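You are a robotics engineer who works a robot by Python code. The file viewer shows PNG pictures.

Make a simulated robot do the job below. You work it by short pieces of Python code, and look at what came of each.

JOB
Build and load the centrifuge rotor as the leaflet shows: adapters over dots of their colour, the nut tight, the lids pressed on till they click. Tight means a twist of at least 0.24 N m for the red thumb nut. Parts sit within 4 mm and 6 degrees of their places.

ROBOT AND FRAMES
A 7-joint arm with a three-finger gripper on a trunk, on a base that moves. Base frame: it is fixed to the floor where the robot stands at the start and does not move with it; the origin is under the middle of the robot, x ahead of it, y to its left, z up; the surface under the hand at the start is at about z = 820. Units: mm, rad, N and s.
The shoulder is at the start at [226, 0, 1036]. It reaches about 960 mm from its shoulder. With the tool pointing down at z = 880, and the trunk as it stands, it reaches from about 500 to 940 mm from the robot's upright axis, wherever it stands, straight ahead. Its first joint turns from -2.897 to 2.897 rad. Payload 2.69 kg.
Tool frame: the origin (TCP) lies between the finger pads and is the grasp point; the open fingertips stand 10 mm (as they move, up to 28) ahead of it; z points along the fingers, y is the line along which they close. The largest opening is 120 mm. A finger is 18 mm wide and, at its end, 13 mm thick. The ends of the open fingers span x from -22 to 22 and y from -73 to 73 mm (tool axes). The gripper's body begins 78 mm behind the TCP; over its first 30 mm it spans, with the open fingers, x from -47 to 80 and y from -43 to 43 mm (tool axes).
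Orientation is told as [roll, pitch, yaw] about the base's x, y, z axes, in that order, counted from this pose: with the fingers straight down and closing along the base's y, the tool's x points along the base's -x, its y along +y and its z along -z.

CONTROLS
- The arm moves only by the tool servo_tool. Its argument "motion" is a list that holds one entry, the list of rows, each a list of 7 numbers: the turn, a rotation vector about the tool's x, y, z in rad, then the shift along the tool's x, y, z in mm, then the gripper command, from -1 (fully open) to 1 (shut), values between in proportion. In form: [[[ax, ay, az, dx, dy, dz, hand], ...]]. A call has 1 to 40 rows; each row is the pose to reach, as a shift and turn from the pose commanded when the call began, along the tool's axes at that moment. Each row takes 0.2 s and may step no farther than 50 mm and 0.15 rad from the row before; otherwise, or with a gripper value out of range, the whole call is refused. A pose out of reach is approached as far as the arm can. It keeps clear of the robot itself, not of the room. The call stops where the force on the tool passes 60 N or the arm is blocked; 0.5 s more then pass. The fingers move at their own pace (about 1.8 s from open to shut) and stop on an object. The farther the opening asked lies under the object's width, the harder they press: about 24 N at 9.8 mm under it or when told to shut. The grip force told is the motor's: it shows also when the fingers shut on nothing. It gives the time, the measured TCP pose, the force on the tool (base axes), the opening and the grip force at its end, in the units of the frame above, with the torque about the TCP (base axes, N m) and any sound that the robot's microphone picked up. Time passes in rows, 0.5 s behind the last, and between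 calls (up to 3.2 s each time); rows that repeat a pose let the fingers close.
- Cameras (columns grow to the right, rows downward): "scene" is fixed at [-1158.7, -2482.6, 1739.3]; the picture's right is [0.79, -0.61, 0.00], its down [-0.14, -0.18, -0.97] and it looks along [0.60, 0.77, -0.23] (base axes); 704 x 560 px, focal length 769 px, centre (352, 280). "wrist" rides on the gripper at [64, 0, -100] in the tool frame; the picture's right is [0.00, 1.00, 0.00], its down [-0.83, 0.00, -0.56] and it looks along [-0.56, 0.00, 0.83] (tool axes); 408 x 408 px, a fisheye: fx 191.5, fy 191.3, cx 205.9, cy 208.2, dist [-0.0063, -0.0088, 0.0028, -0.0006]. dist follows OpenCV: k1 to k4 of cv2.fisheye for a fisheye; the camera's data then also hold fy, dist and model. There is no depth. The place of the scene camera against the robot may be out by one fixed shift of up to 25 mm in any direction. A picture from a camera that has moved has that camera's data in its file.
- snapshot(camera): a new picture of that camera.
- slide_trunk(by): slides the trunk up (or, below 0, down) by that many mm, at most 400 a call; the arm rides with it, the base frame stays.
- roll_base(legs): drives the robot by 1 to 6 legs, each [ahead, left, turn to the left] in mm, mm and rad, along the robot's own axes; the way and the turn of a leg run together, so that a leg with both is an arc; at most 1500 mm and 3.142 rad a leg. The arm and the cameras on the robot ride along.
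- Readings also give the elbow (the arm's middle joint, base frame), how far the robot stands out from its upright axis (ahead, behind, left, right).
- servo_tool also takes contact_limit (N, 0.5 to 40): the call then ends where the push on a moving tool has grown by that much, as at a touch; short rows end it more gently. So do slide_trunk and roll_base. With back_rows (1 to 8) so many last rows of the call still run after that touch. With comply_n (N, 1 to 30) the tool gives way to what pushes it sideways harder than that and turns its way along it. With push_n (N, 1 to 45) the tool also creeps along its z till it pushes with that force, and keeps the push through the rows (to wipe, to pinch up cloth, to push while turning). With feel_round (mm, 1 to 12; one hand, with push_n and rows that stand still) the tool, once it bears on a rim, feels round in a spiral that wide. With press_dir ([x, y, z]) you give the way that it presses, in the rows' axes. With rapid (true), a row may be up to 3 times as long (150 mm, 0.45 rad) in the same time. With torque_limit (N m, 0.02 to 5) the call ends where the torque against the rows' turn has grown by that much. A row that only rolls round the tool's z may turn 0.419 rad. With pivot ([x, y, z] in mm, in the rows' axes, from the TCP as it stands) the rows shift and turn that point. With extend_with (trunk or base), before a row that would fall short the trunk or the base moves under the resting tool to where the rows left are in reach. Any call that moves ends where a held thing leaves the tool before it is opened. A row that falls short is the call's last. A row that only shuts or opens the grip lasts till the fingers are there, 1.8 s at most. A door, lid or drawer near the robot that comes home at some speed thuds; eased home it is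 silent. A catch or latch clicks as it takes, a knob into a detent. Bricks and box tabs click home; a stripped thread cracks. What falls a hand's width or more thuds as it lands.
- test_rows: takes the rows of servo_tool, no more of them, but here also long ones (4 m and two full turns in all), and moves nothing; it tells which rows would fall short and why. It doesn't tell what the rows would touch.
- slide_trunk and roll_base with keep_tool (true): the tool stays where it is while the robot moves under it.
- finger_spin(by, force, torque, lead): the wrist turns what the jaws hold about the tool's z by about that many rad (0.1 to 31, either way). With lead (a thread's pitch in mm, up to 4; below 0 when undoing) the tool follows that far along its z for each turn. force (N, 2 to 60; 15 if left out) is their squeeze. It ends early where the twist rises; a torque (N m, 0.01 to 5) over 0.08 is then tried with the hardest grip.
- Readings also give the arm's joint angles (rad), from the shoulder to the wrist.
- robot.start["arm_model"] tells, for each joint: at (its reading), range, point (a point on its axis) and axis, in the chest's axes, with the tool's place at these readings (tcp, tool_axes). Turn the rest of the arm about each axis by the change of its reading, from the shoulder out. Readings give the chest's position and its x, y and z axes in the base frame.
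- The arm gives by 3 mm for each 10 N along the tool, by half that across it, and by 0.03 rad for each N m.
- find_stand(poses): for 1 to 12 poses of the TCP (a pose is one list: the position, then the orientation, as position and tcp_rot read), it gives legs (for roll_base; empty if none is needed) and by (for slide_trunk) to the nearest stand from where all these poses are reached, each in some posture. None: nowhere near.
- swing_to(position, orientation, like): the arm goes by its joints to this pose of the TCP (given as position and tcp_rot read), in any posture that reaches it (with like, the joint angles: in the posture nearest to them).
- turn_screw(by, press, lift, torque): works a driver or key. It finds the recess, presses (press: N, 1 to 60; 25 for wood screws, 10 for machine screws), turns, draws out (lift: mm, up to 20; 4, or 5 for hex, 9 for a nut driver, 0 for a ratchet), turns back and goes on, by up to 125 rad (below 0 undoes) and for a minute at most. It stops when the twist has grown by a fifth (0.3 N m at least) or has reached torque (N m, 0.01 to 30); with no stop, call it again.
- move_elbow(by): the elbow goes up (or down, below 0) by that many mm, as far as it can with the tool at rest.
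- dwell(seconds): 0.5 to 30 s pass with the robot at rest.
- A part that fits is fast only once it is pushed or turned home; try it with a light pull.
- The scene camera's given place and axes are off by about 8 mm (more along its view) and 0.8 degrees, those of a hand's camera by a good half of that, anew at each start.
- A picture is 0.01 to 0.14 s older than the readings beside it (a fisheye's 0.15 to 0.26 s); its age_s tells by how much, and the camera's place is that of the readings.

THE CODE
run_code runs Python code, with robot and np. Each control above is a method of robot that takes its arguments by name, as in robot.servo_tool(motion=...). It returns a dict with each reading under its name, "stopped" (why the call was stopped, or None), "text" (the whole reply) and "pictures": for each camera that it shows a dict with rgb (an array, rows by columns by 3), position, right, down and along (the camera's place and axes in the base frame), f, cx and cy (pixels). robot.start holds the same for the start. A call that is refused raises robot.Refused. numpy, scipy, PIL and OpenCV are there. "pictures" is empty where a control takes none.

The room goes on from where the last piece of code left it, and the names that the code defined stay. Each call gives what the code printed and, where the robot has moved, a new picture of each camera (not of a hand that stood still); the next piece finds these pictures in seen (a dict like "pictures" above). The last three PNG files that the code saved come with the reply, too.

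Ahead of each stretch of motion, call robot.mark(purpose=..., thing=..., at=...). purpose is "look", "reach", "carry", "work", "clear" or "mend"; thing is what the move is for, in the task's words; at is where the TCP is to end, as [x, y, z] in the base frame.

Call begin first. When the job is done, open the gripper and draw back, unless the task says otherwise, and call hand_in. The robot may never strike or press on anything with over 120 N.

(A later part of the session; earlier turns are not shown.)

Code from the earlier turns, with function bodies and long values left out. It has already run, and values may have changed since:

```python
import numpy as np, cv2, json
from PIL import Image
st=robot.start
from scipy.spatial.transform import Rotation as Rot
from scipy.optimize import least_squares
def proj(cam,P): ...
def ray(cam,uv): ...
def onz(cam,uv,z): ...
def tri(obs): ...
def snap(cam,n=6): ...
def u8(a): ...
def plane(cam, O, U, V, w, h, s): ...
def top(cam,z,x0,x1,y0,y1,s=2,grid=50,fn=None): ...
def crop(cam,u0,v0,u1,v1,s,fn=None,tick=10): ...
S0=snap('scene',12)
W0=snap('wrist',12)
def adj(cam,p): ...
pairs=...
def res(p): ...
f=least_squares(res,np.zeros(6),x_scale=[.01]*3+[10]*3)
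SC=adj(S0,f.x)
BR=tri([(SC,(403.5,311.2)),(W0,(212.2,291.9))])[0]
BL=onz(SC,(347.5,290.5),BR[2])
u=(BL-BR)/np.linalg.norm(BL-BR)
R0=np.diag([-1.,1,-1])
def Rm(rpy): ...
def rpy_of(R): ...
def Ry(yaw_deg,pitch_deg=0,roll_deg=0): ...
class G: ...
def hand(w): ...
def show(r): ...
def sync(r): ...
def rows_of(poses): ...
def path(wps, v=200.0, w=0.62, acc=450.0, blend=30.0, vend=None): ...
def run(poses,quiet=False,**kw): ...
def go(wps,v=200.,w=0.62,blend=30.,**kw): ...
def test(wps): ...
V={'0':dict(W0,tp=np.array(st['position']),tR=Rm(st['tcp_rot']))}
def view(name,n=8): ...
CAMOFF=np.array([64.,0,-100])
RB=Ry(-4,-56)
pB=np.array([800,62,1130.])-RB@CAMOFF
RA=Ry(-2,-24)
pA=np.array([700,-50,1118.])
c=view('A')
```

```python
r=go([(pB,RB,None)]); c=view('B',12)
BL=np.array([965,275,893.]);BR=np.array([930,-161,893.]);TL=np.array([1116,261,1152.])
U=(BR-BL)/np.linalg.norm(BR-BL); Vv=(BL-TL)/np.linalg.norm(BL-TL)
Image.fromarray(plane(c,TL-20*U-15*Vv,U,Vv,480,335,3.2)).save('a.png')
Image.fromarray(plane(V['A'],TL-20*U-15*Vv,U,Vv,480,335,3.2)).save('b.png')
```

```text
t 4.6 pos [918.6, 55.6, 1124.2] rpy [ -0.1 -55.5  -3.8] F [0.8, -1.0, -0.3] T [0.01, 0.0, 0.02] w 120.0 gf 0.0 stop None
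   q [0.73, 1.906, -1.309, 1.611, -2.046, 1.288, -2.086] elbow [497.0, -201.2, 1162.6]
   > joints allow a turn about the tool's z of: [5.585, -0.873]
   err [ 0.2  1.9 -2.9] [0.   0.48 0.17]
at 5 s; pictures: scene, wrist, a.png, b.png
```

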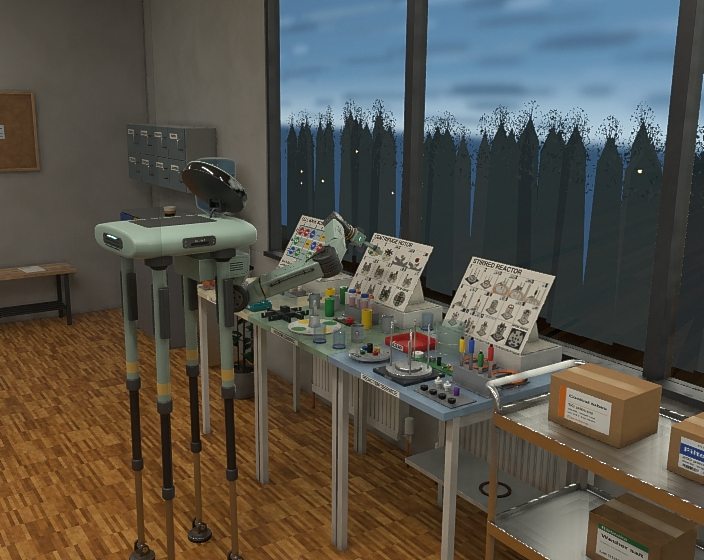

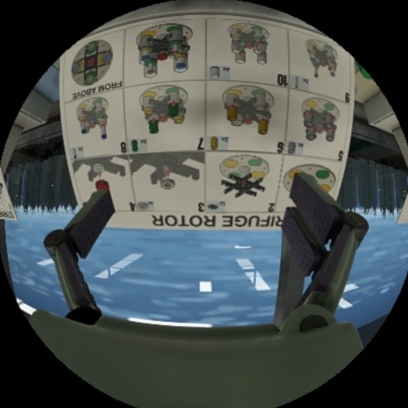

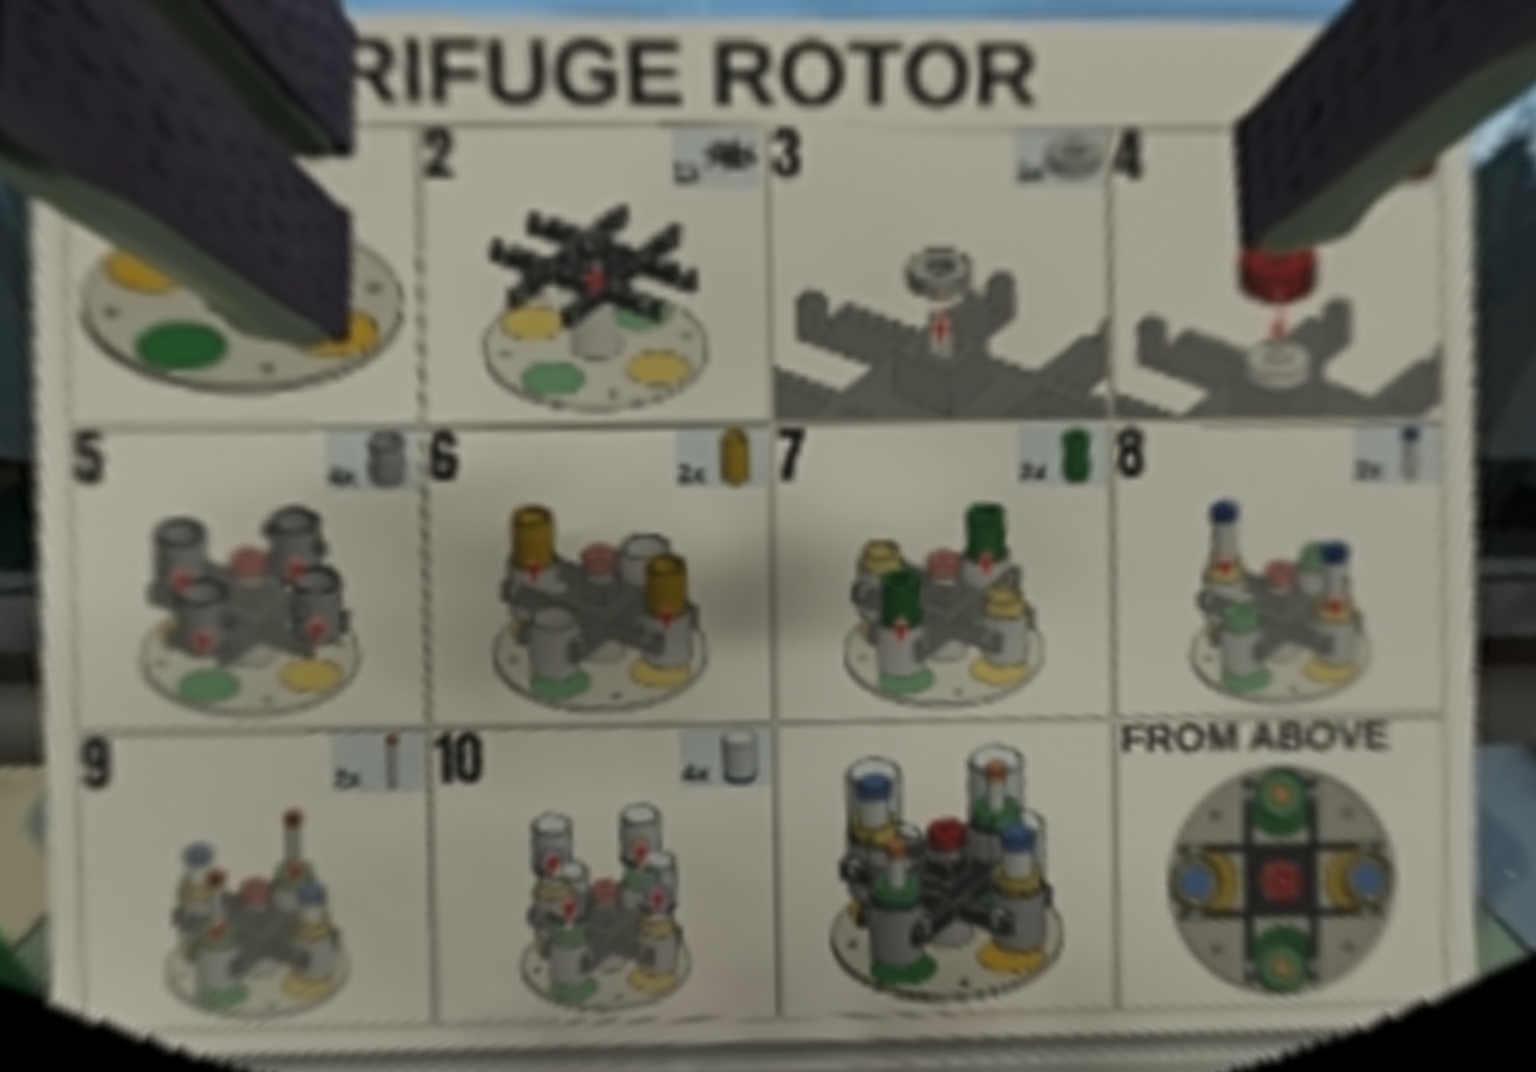

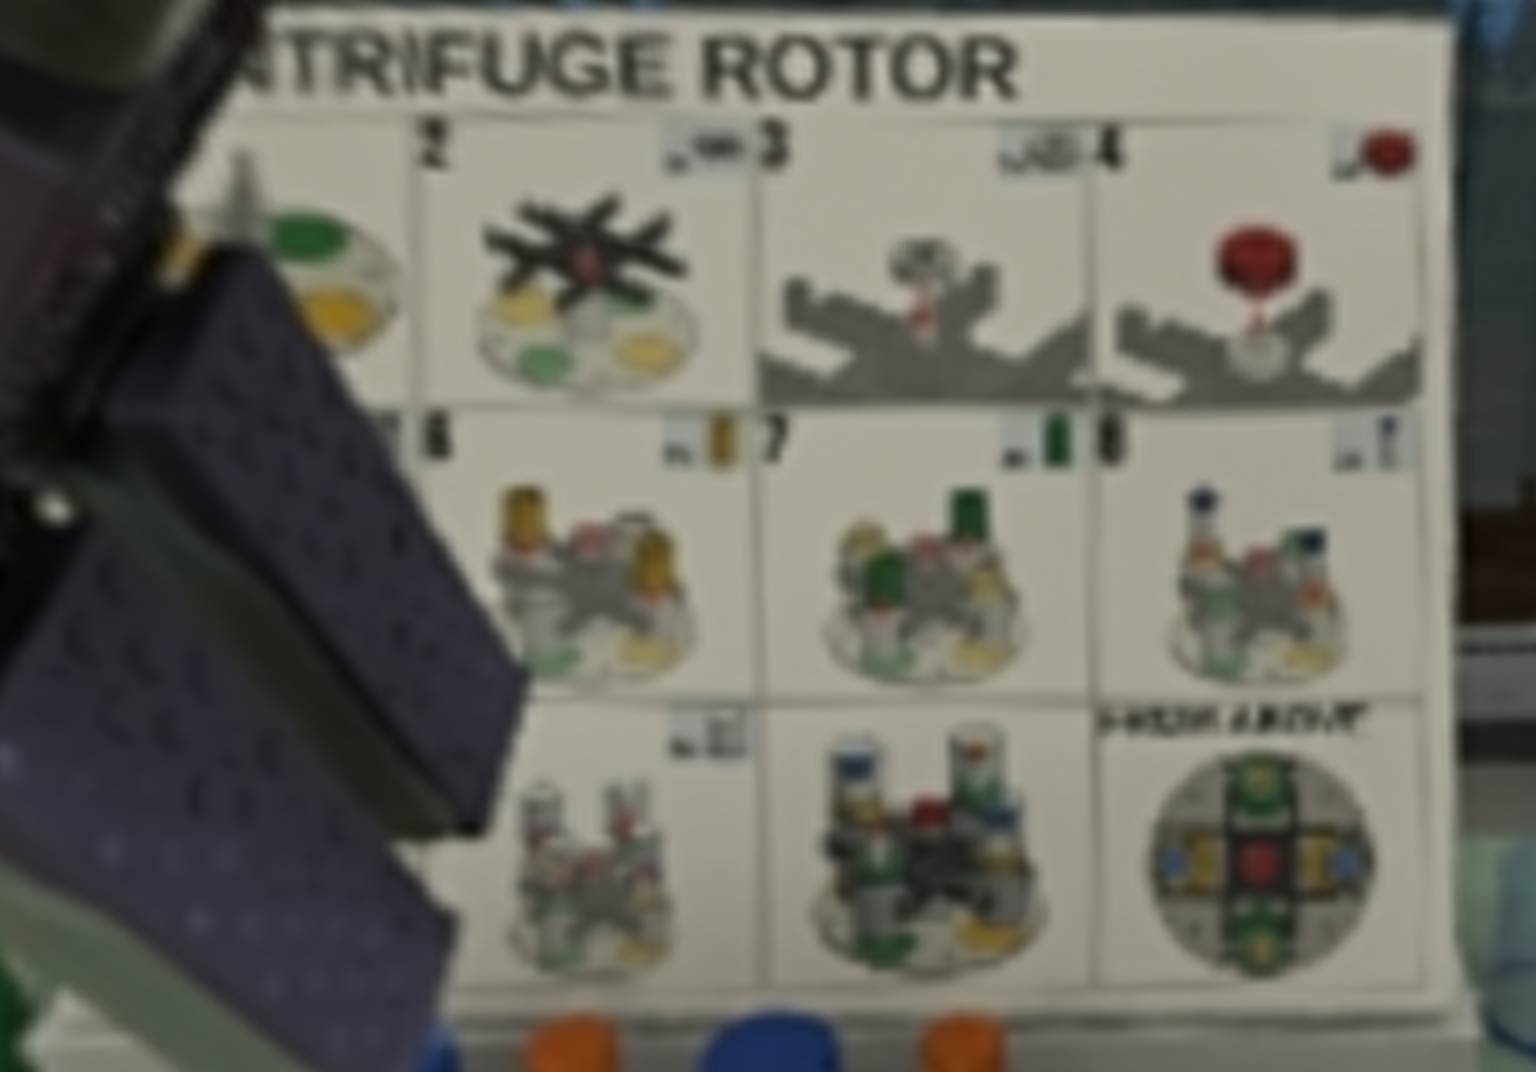

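```python
S1=snap('scene',16); S1c=adj(S1,f.x)
im=crop(S1,255,260,385,350,10); im=u8((im/255.)**0.8*280); Image.fromarray(im).save('a.png')
im=top(V['A'],820,480,1120,-300,470,1.8,50); Image.fromarray(u8((im/255.)**0.8*280)).save('b.png')
im=plane(V['B'],TL+200*U+190*Vv,U,Vv,240,110,6.4); Image.fromarray(u8((im/255.)**0.8*300)).save('c.png')
```

```text
at 5 s; pictures: a.png, b.png, c.png
```

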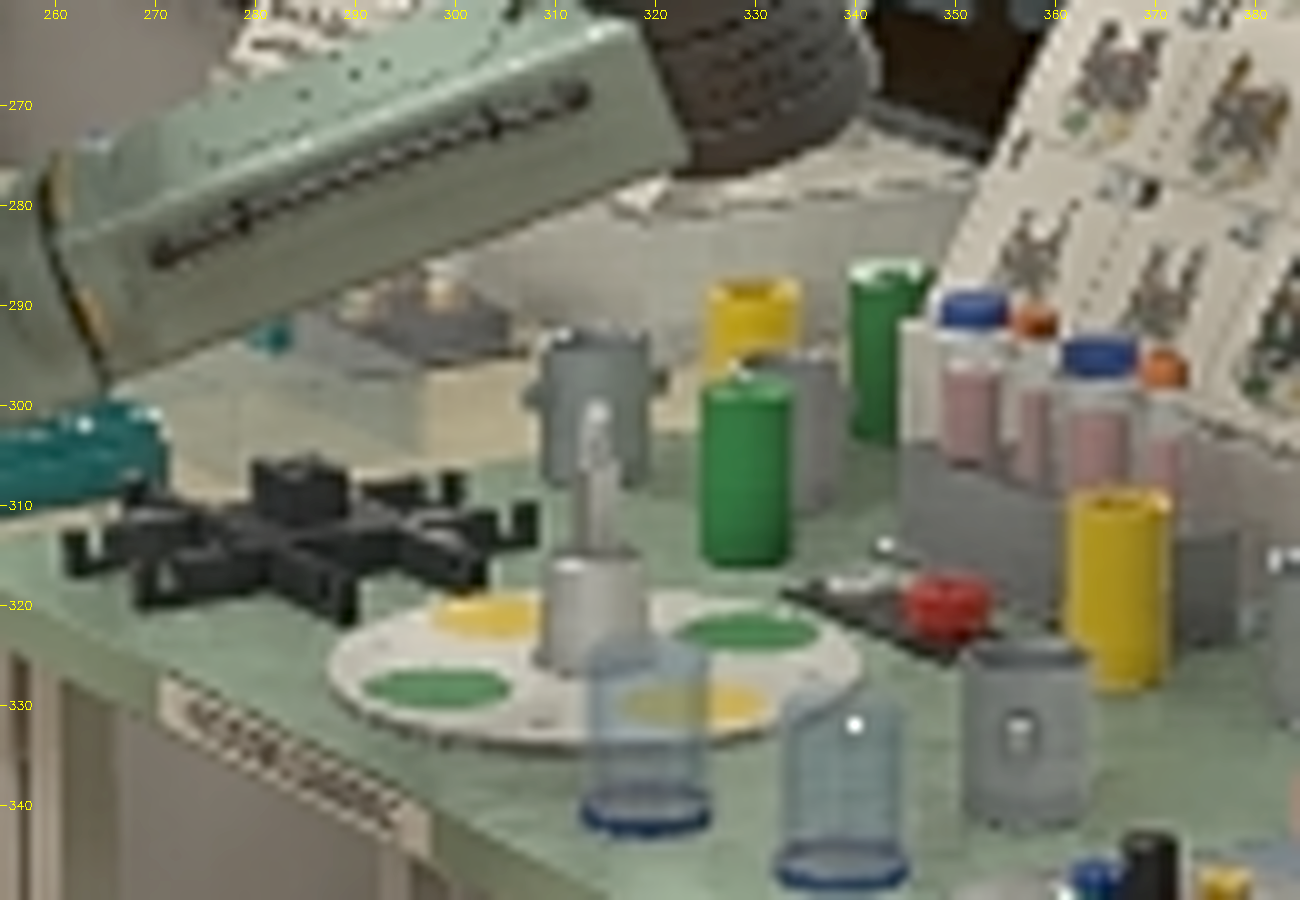

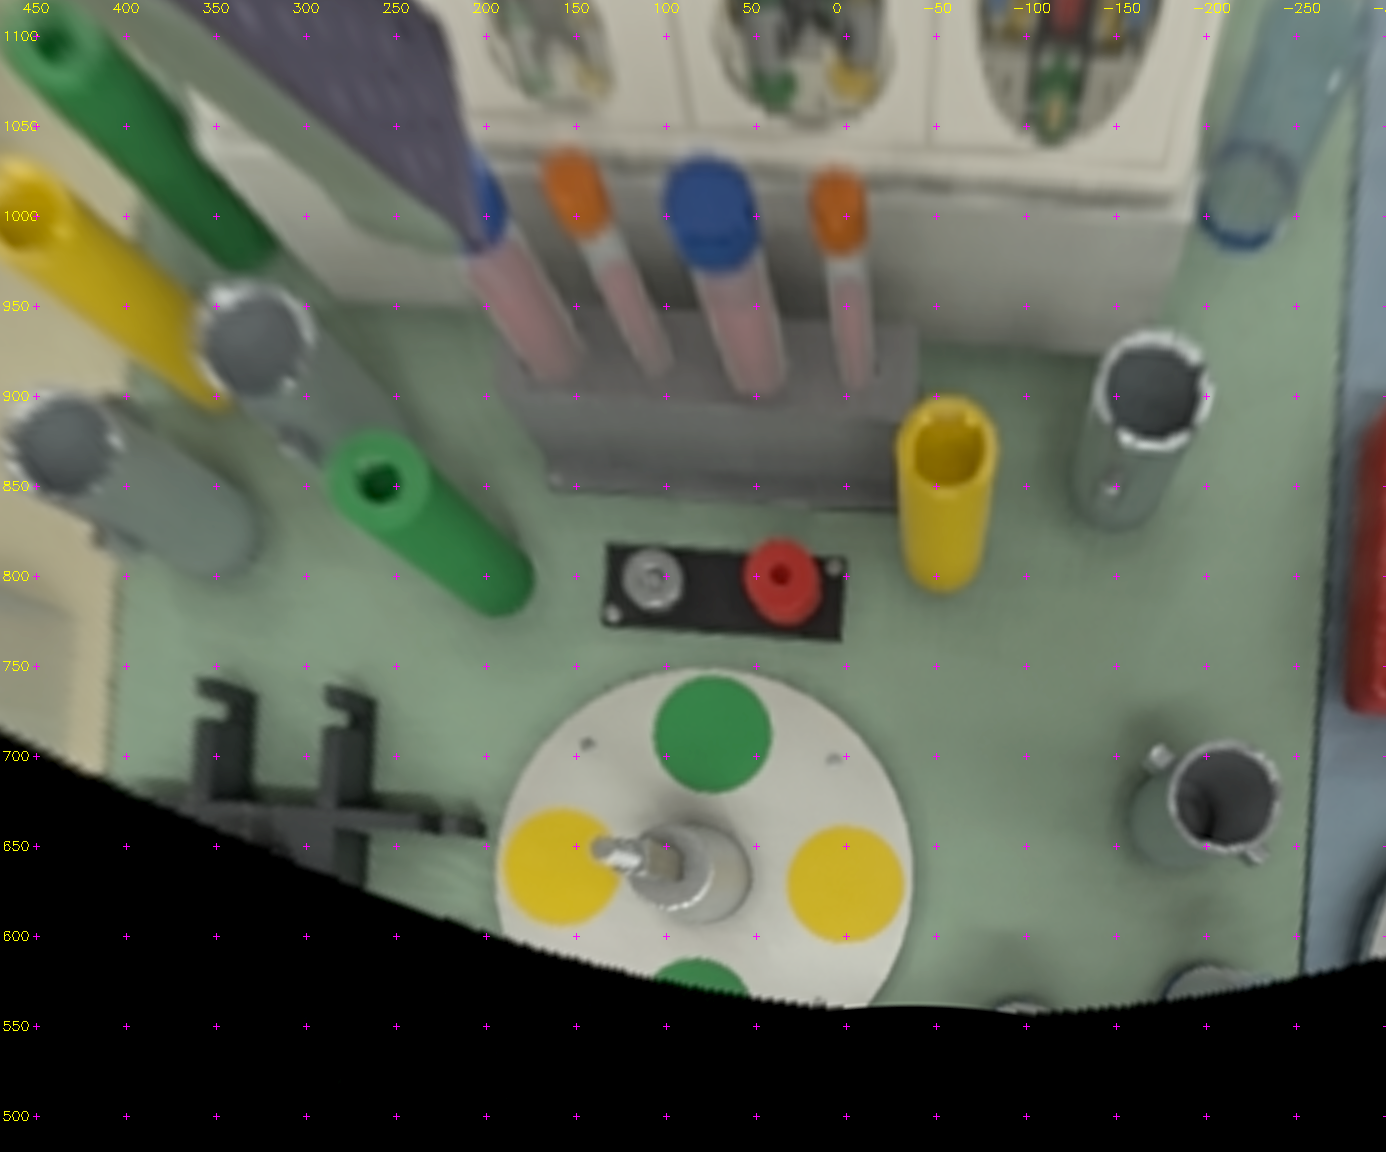

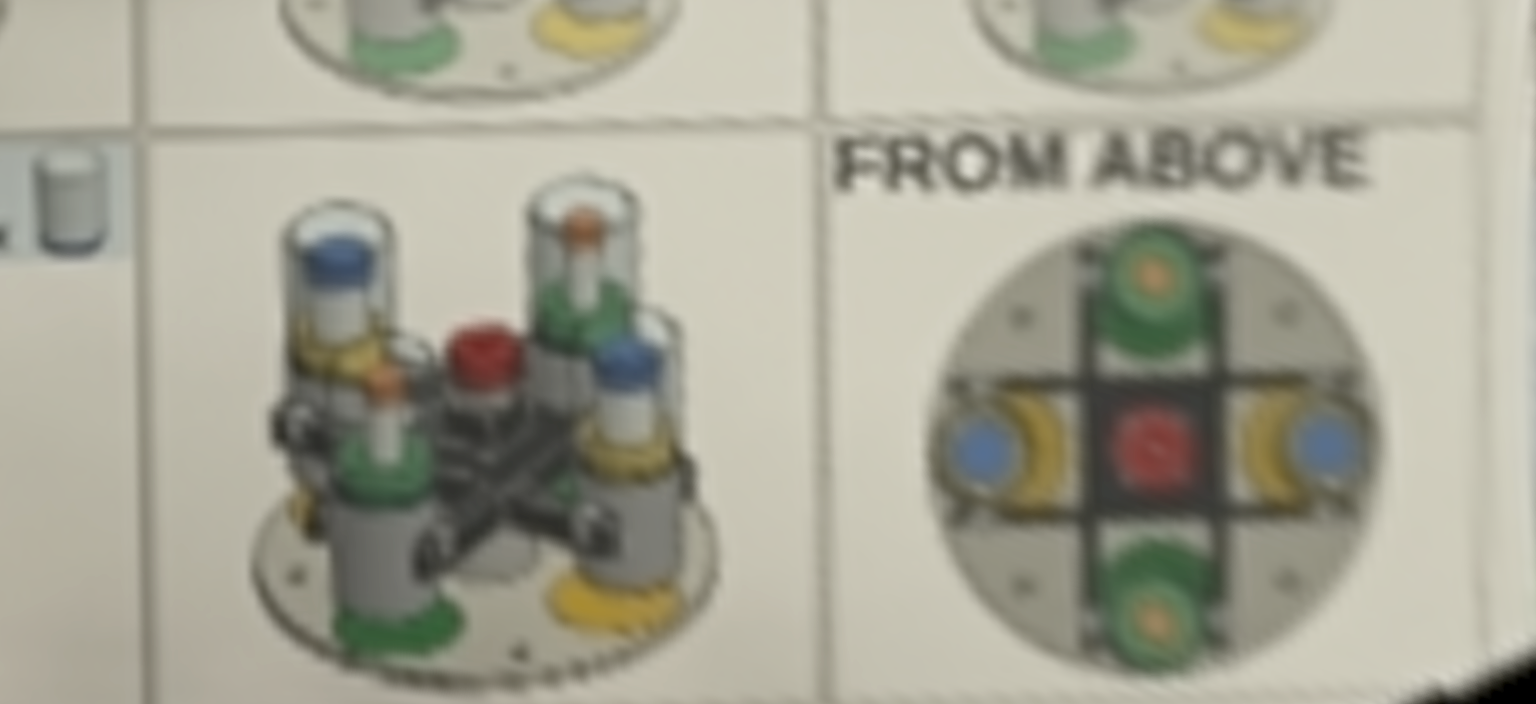

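```python
im=crop(V['B'],320,30,408,150,9); Image.fromarray(u8((im/255.)**0.7*300)).save('a.png')
im=top(V['B'],820,900,1250,220,520,3,50); Image.fromarray(u8((im/255.)**0.7*300)).save('b.png')
im=crop(V['A'],290,130,380,220,10); Image.fromarray(u8((im/255.)**0.7*300)).save('c.png')
```

```text
at 5 s; pictures: a.png, b.png, c.png
```

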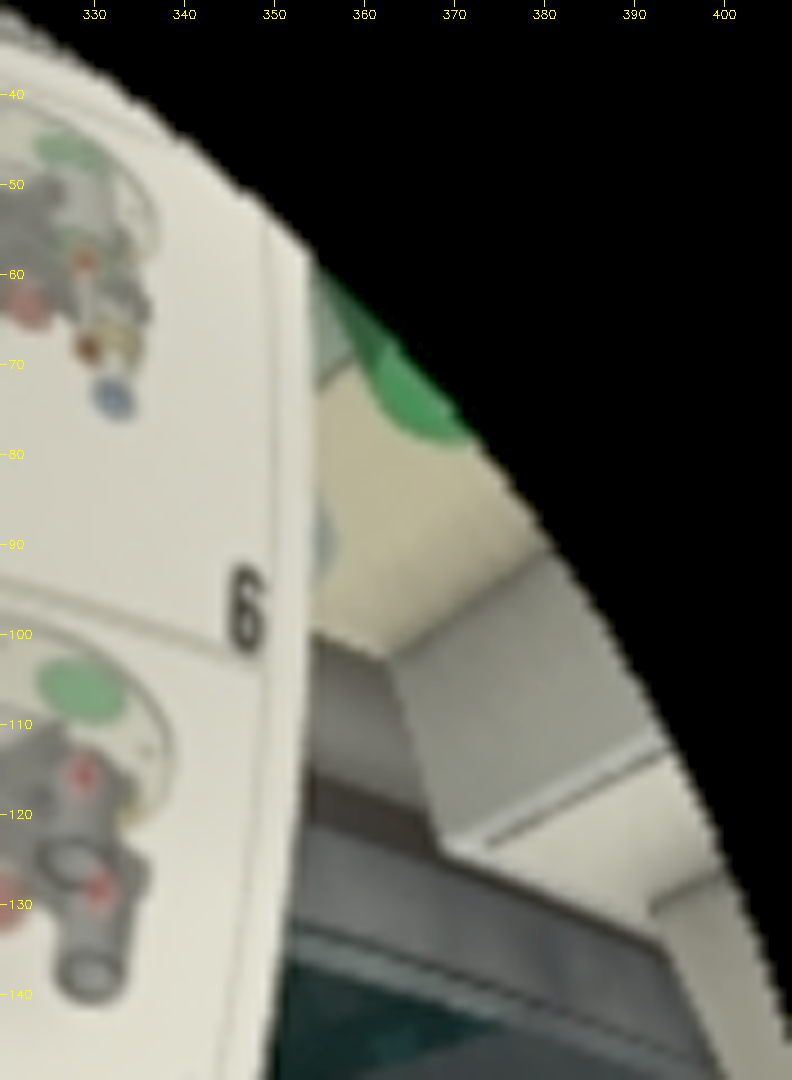

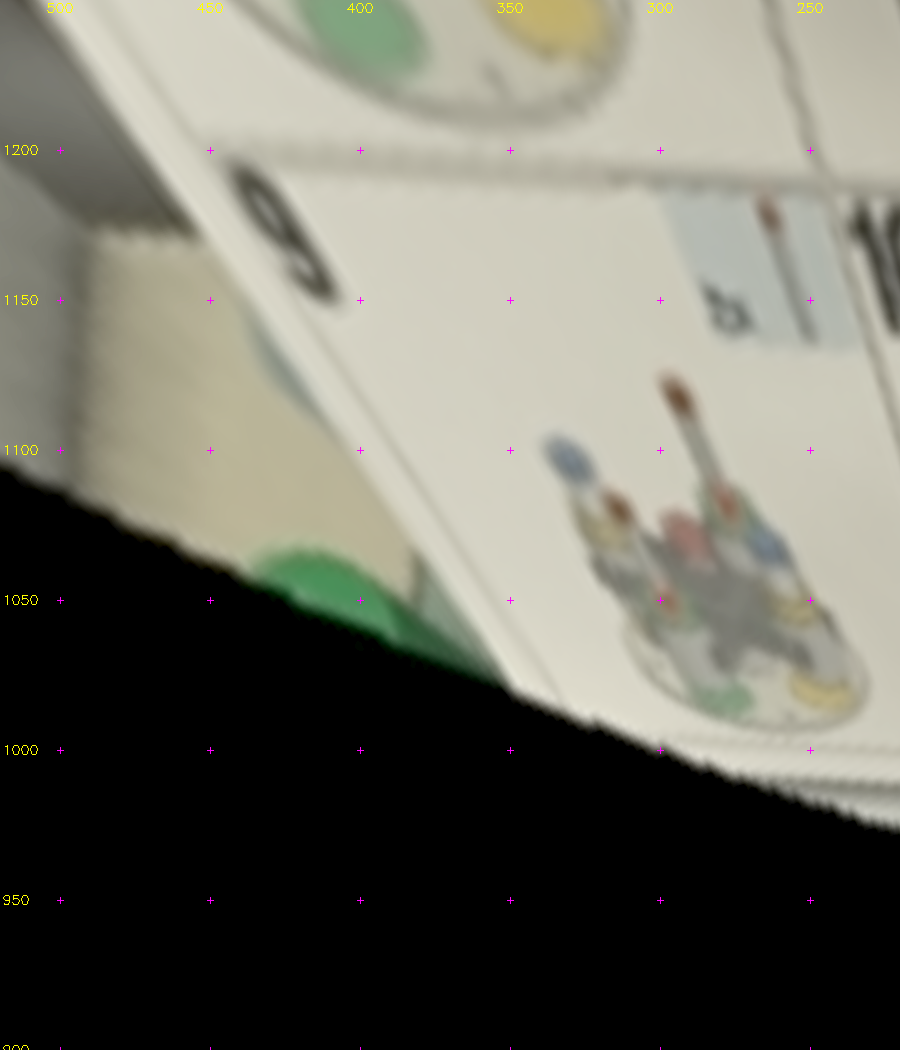

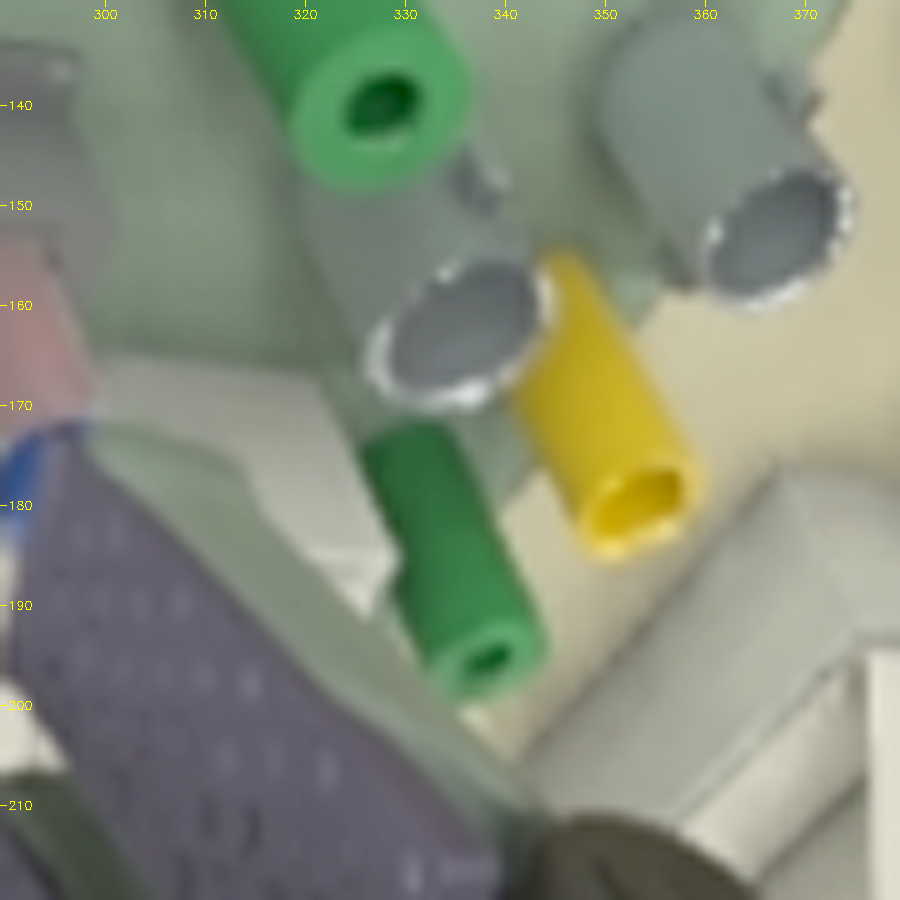

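```python
AM=st['arm_model']; q0=np.array(AM['at']); QR=np.array(AM['range']); AP=np.array(AM['point']); AA=np.array(AM['axis']); AA/=np.linalg.norm(AA,axis=1)[:,None]
TA=Rot.from_matrix(np.array(AM['tool_axes']).T).as_matrix()
def fk(q):
    R=np.eye(3); t=np.zeros(3); pts=[]; ax=[]
    for i in range(7):
        pts.append(R@AP[i]+t); ax.append(R@AA[i])
        Ri=Rot.from_rotvec(AA[i]*(q[i]-q0[i])).as_matrix(); t=R@(AP[i]-Ri@AP[i])+t; R=R@Ri
    return R@np.array(AM['tcp'])+t,R@TA,np.array(pts),np.array(ax)
def ik(p,R,chest,qs,mid=0.02):
    def res(q):
        a,b,_,_=fk(q); 
        m=np.maximum(0,0.25-np.minimum(q-QR[:,0],QR[:,1]-q))
        return np.r_[(a+chest-p),Rot.from_matrix(b@R.T).as_rotvec()*300,m*3,(q-qs)*mid]
    s=least_squares(res,np.clip(qs,QR[:,0]+.01,QR[:,1]-.01),bounds=(QR[:,0],QR[:,1]),max_nfev=60)
    return s.x,np.linalg.norm(s.fun[:6]),np.minimum(s.x-QR[:,0],QR[:,1]-s.x).min()
a,b,_,_=fk(np.array(G.last['joint angles'])); print(a+G.last['chest position'],G.last['position'],G.last['chest position'])
T=dict(yoke=(640,315,865,-4),nutpl=(635,79,960,-4),front=(555,84,935,-4),frontH=(555,84,1090,-4),left=(640,159,935,-94),right=(630,0,935,-94),g2=(989,332,910,-4),y2=(910,355,910,-4),b2=(850,-150,895,-90),lid1=(541,-98,895,-4),lid3=(1005,-218,895,-4),lid4=(1065,325,895,-4),tubeH=(875,-14,1080,-4))
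qs=np.array([1.3,1.9,-1.0,1.9,-1.0,1.7,-2.0])
for dx,dy,dz in [(60,100,0),(100,200,0),(100,150,-50),(140,290,0)]:
    ch=np.array([125.5+dx,dy,1036.3+dz]); print(dx,dy,dz)
    o=''
    for n,(x,y,z,yw) in T.items():
        q,e,m=ik(np.array([x,y,z]),Ry(yw),ch,qs); o+=f'{n}: e{e:.0f} m{m:.2f} q7 {q[6]:.1f}| '
    print(o)
```

```text
[ 917.19816754   55.05759656 1124.66860763] [918.6, 55.6, 1124.2] [125.4, -0.0, 1035.8]
60 100 0
yoke: e0 m0.28 q7 -1.5| nutpl: e0 m0.32 q7 -2.0| front: e0 m0.09 q7 -1.9| frontH: e0 m0.17 q7 -2.0| left: e0 m0.25 q7 -0.3| right: e0 m0.34 q7 -0.7| g2: e20 m0.16 q7 -2.7| y2: e0 m0.36 q7 -2.3| b2: e0 m0.36 q7 -1.4| lid1: e0 m0.20 q7 -2.5| lid3: e81 m0.00 q7 -3.0| lid4: e73 m0.16 q7 -2.7| tubeH: e0 m0.13 q7 -2.7| 
100 200 0
yoke: e0 m0.21 q7 -1.6| nutpl: e0 m0.29 q7 -2.3| front: e0 m0.05 q7 -2.3| frontH: e0 m0.17 q7 -2.4| left: e0 m0.22 q7 -0.5| right: e0 m0.30 q7 -1.0| g2: e0 m0.32 q7 -2.4| y2: e0 m0.34 q7 -2.2| b2: e0 m0.34 q7 -1.6| lid1: e0 m0.13 q7 -2.9| lid3: e107 m0.00 q7 -3.0| lid4: e26 m0.16 q7 -2.8| tubeH: e0 m0.12 q7 -2.9| 
100 150 -50
yoke: e0 m0.25 q7 -1.5| nutpl: e0 m0.25 q7 -2.2| front: e0 m0.09 q7 -2.1| frontH: e0 m0.10 q7 -2.2| left: e0 m0.25 q7 -0.4| right: e0 m0.29 q7 -0.8| g2: e0 m0.25 q7 -2.5| y2: e0 m0.29 q7 -2.2| b2: e0 m0.30 q7 -1.5| lid1: e0 m0.25 q7 -2.7| lid3: e88 m0.00 q7 -3.0| lid4: e39 m0.16 q7 -2.7| tubeH: e0 m0.05 q7 -2.8| 
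140 290 0
yoke: e0 m0.03 q7 -1.7| nutpl: e0 m0.25 q7 -2.6| front: e0 m0.12 q7 -2.6| frontH: e0 m0.16 q7 -2.8| left: e0 m0.18 q7 -0.7| right: e0 m0.28 q7 -1.3| g2: e0 m0.31 q7 -2.4| y2: e0 m0.31 q7 -2.2| b2: e0 m0.33 q7 -1.8| lid1: e32 m0.00 q7 -3.0| lid3: e136 m0.00 q7 -3.0| lid4: e0 m0.30 q7 -2.7| tubeH: e3 m0.00 q7 -3.0|
at 5 s; pictures: none, as the robot has not moved
```

```python
robot.mark(purpose='reach',thing='rotor yoke',at=[640,315,1010])
r=go([([690,105,1085],Ry(-4,-18),None),([545,145,1010],Ry(-4),None)],blend=60); c=view('C',12)
crop(c,0,0,408,408,3,'a.png',tick=20)
im=top(c,820,480,1120,-300,470,1.8,50); Image.fromarray(u8((im/255.)**0.8*280)).save('b.png')
```

```text
t 7.5 pos [543.6, 143.5, 1008.8] rpy [ 0.  -0.2 -3.8] F [-0.8, 0.8, 0.6] T [-0.01, 0.0, -0.01] w 120.0 gf 0.1 stop None
   q [0.74, 1.873, -1.114, 2.149, -1.065, 1.763, -1.546] elbow [496.4, -204.2, 1158.6]
   > joints allow a turn about the tool's z of: [4.712, -1.571]
   err [-1.4 -1.5 -1.2] [-0.02 -0.23  0.22]
at 8 s; pictures: scene, wrist, a.png, b.png
```

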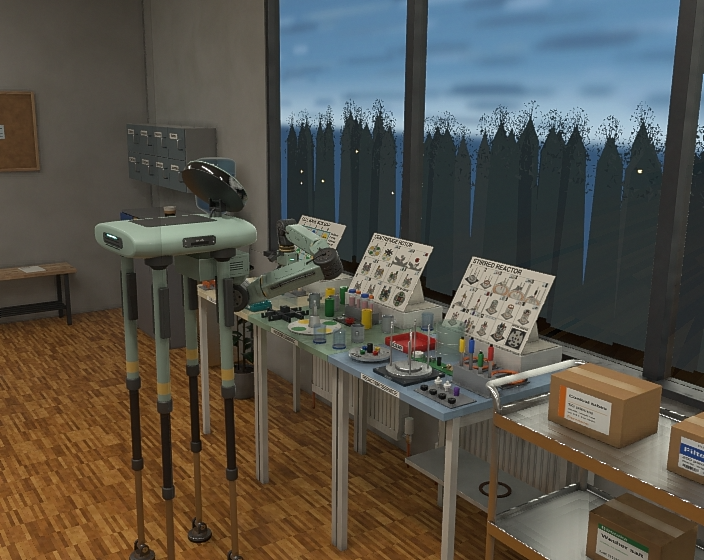

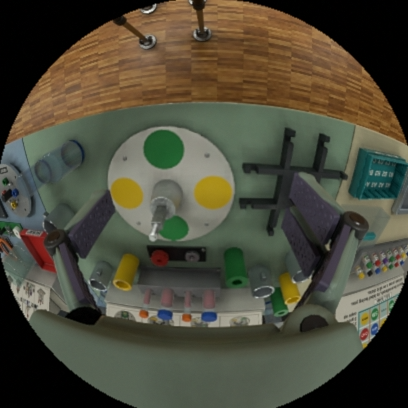

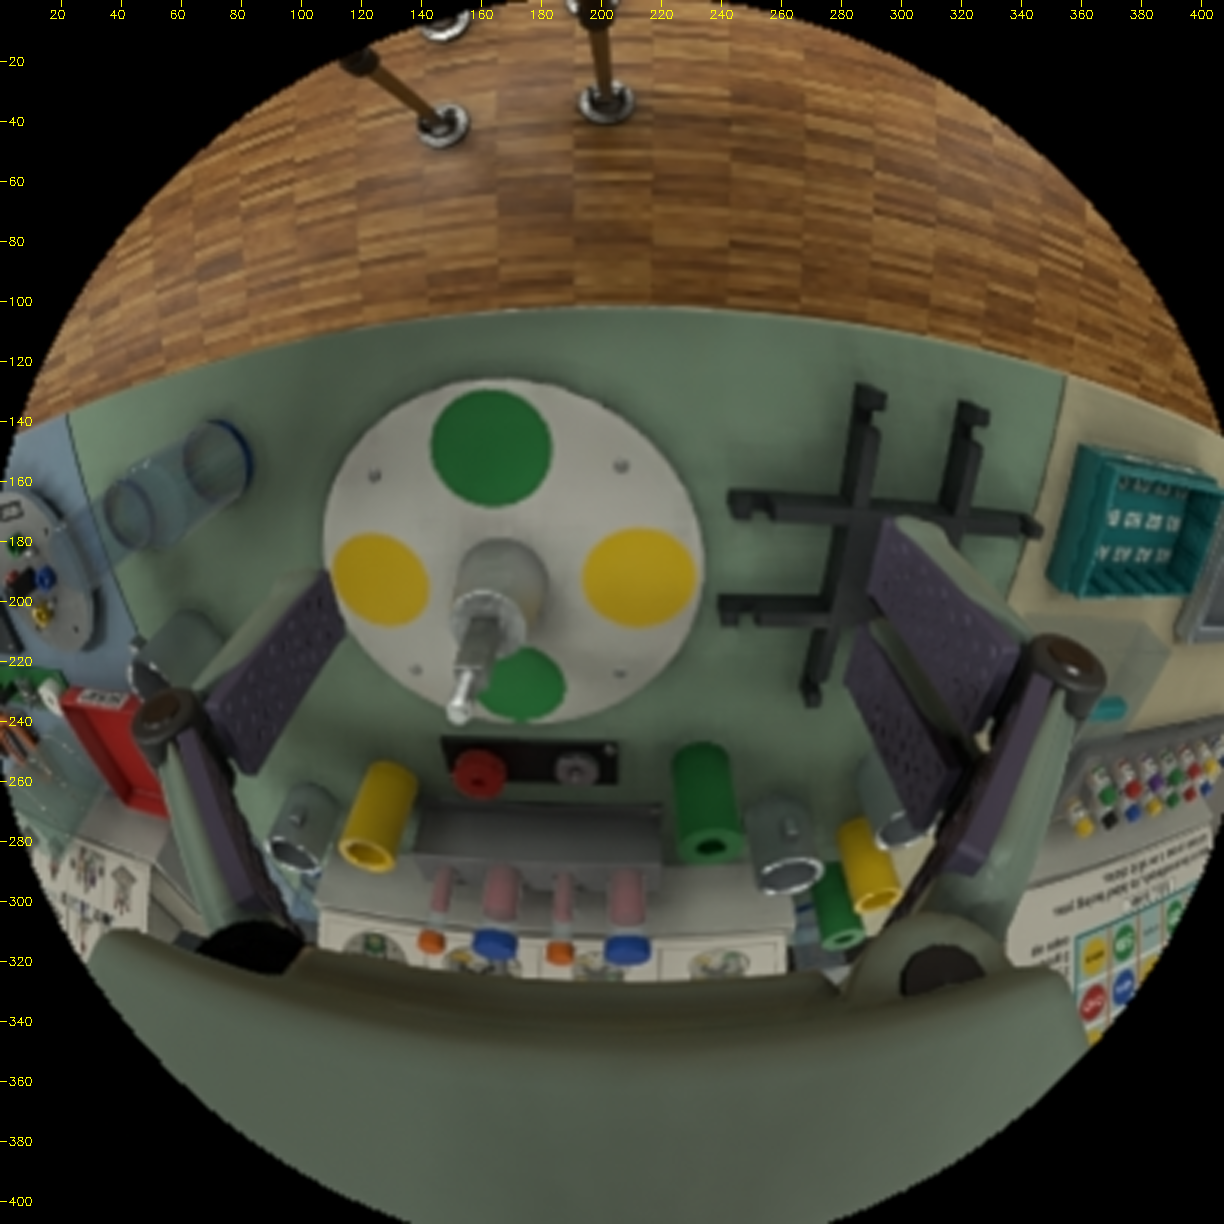

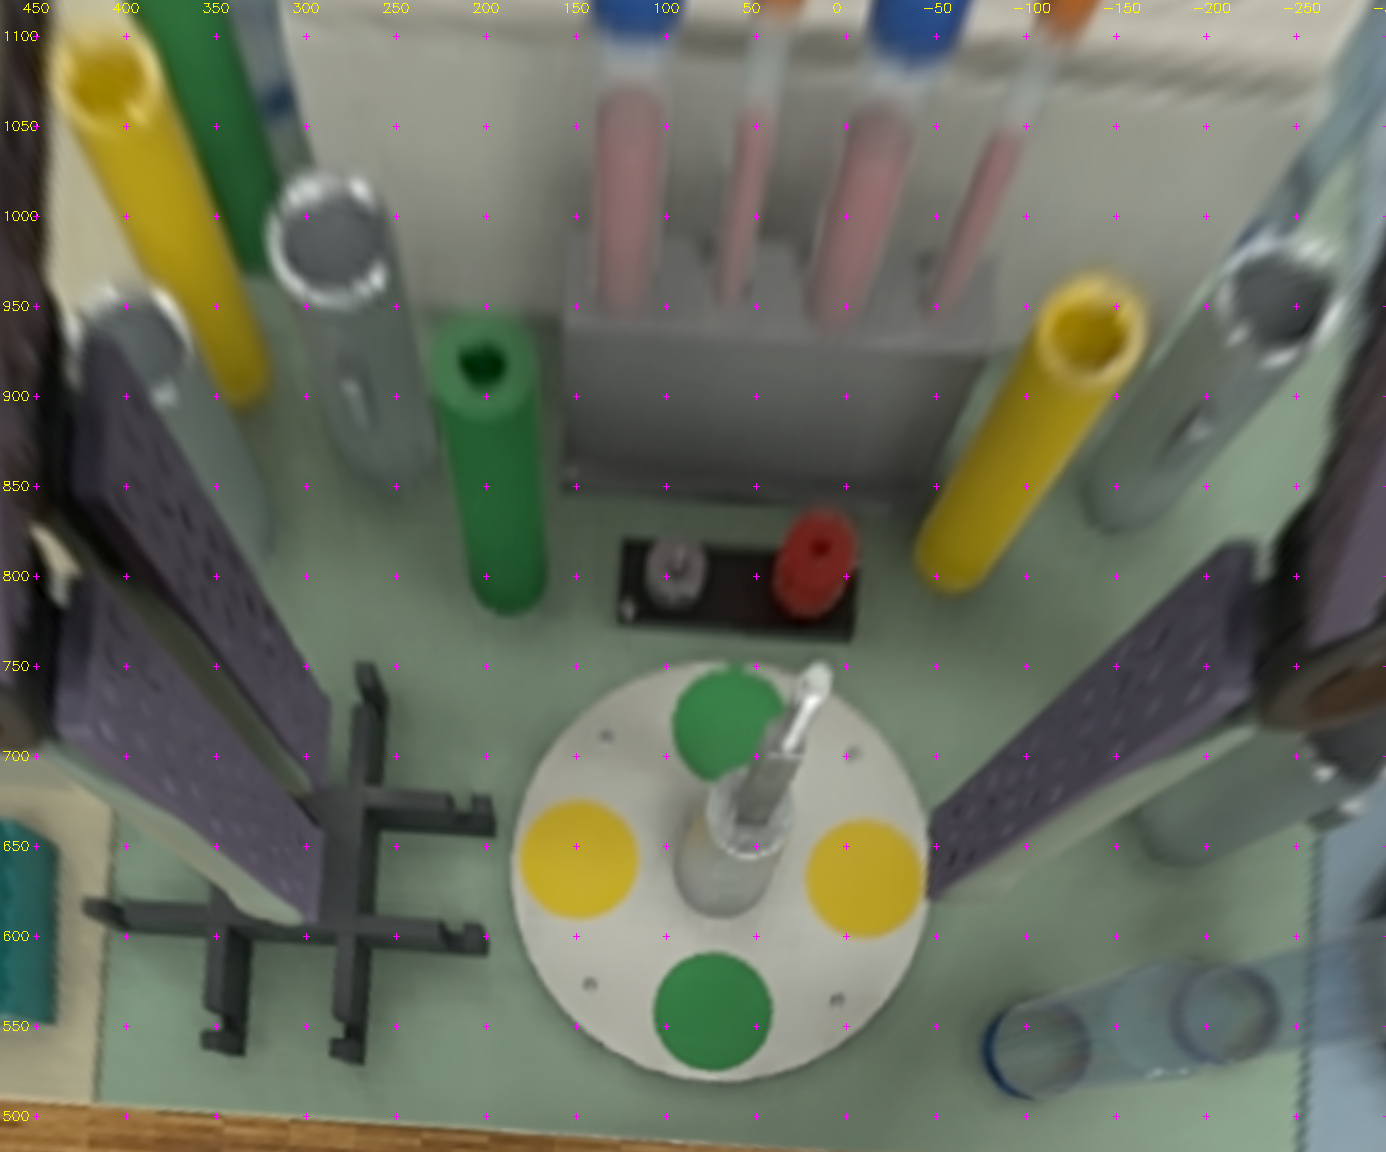

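```python
r=robot.roll_base(legs=[[100,170,0]]); G.last=r; print(r['text']); 
pc=G.p.copy(); Rc=G.R.copy(); sync(r)
c=view('D',12)
crop(c,0,0,408,408,3,'a.png',tick=20)
im=top(c,820,480,1120,-100,500,2,50); Image.fromarray(u8((im/255.)**0.8*280)).save('b.png')
```

```text
t: 9.7
position: [644.5, 312.3, 1008.9]
tcp_rot: [0.001, -0.002, -0.069]
force: [-0.1, -0.3, 0.2]
torque: [-0.02, 0.0, -0.04]
width: 120.0
grip_force: 0.0
joint angles: [0.74, 1.873, -1.114, 2.149, -1.065, 1.763, -1.548]
elbow: [598.2, -36.4, 1154.6]
trunk travel left (down, up): [-614.0, -1.0]
robot x, y, heading: [103.3, 166.5, 0.0]
stands out: [596.0, 306.0, 306.0, 306.0]
chest position: [226.2, 169.7, 1036.9]
chest axes: [[1.0, -0.0013, -0.0001], [0.0013, 1.0, -0.0002], [0.0001, 0.0002, 1.0]]
at 10 s; pictures: scene, wrist, a.png, b.png
```

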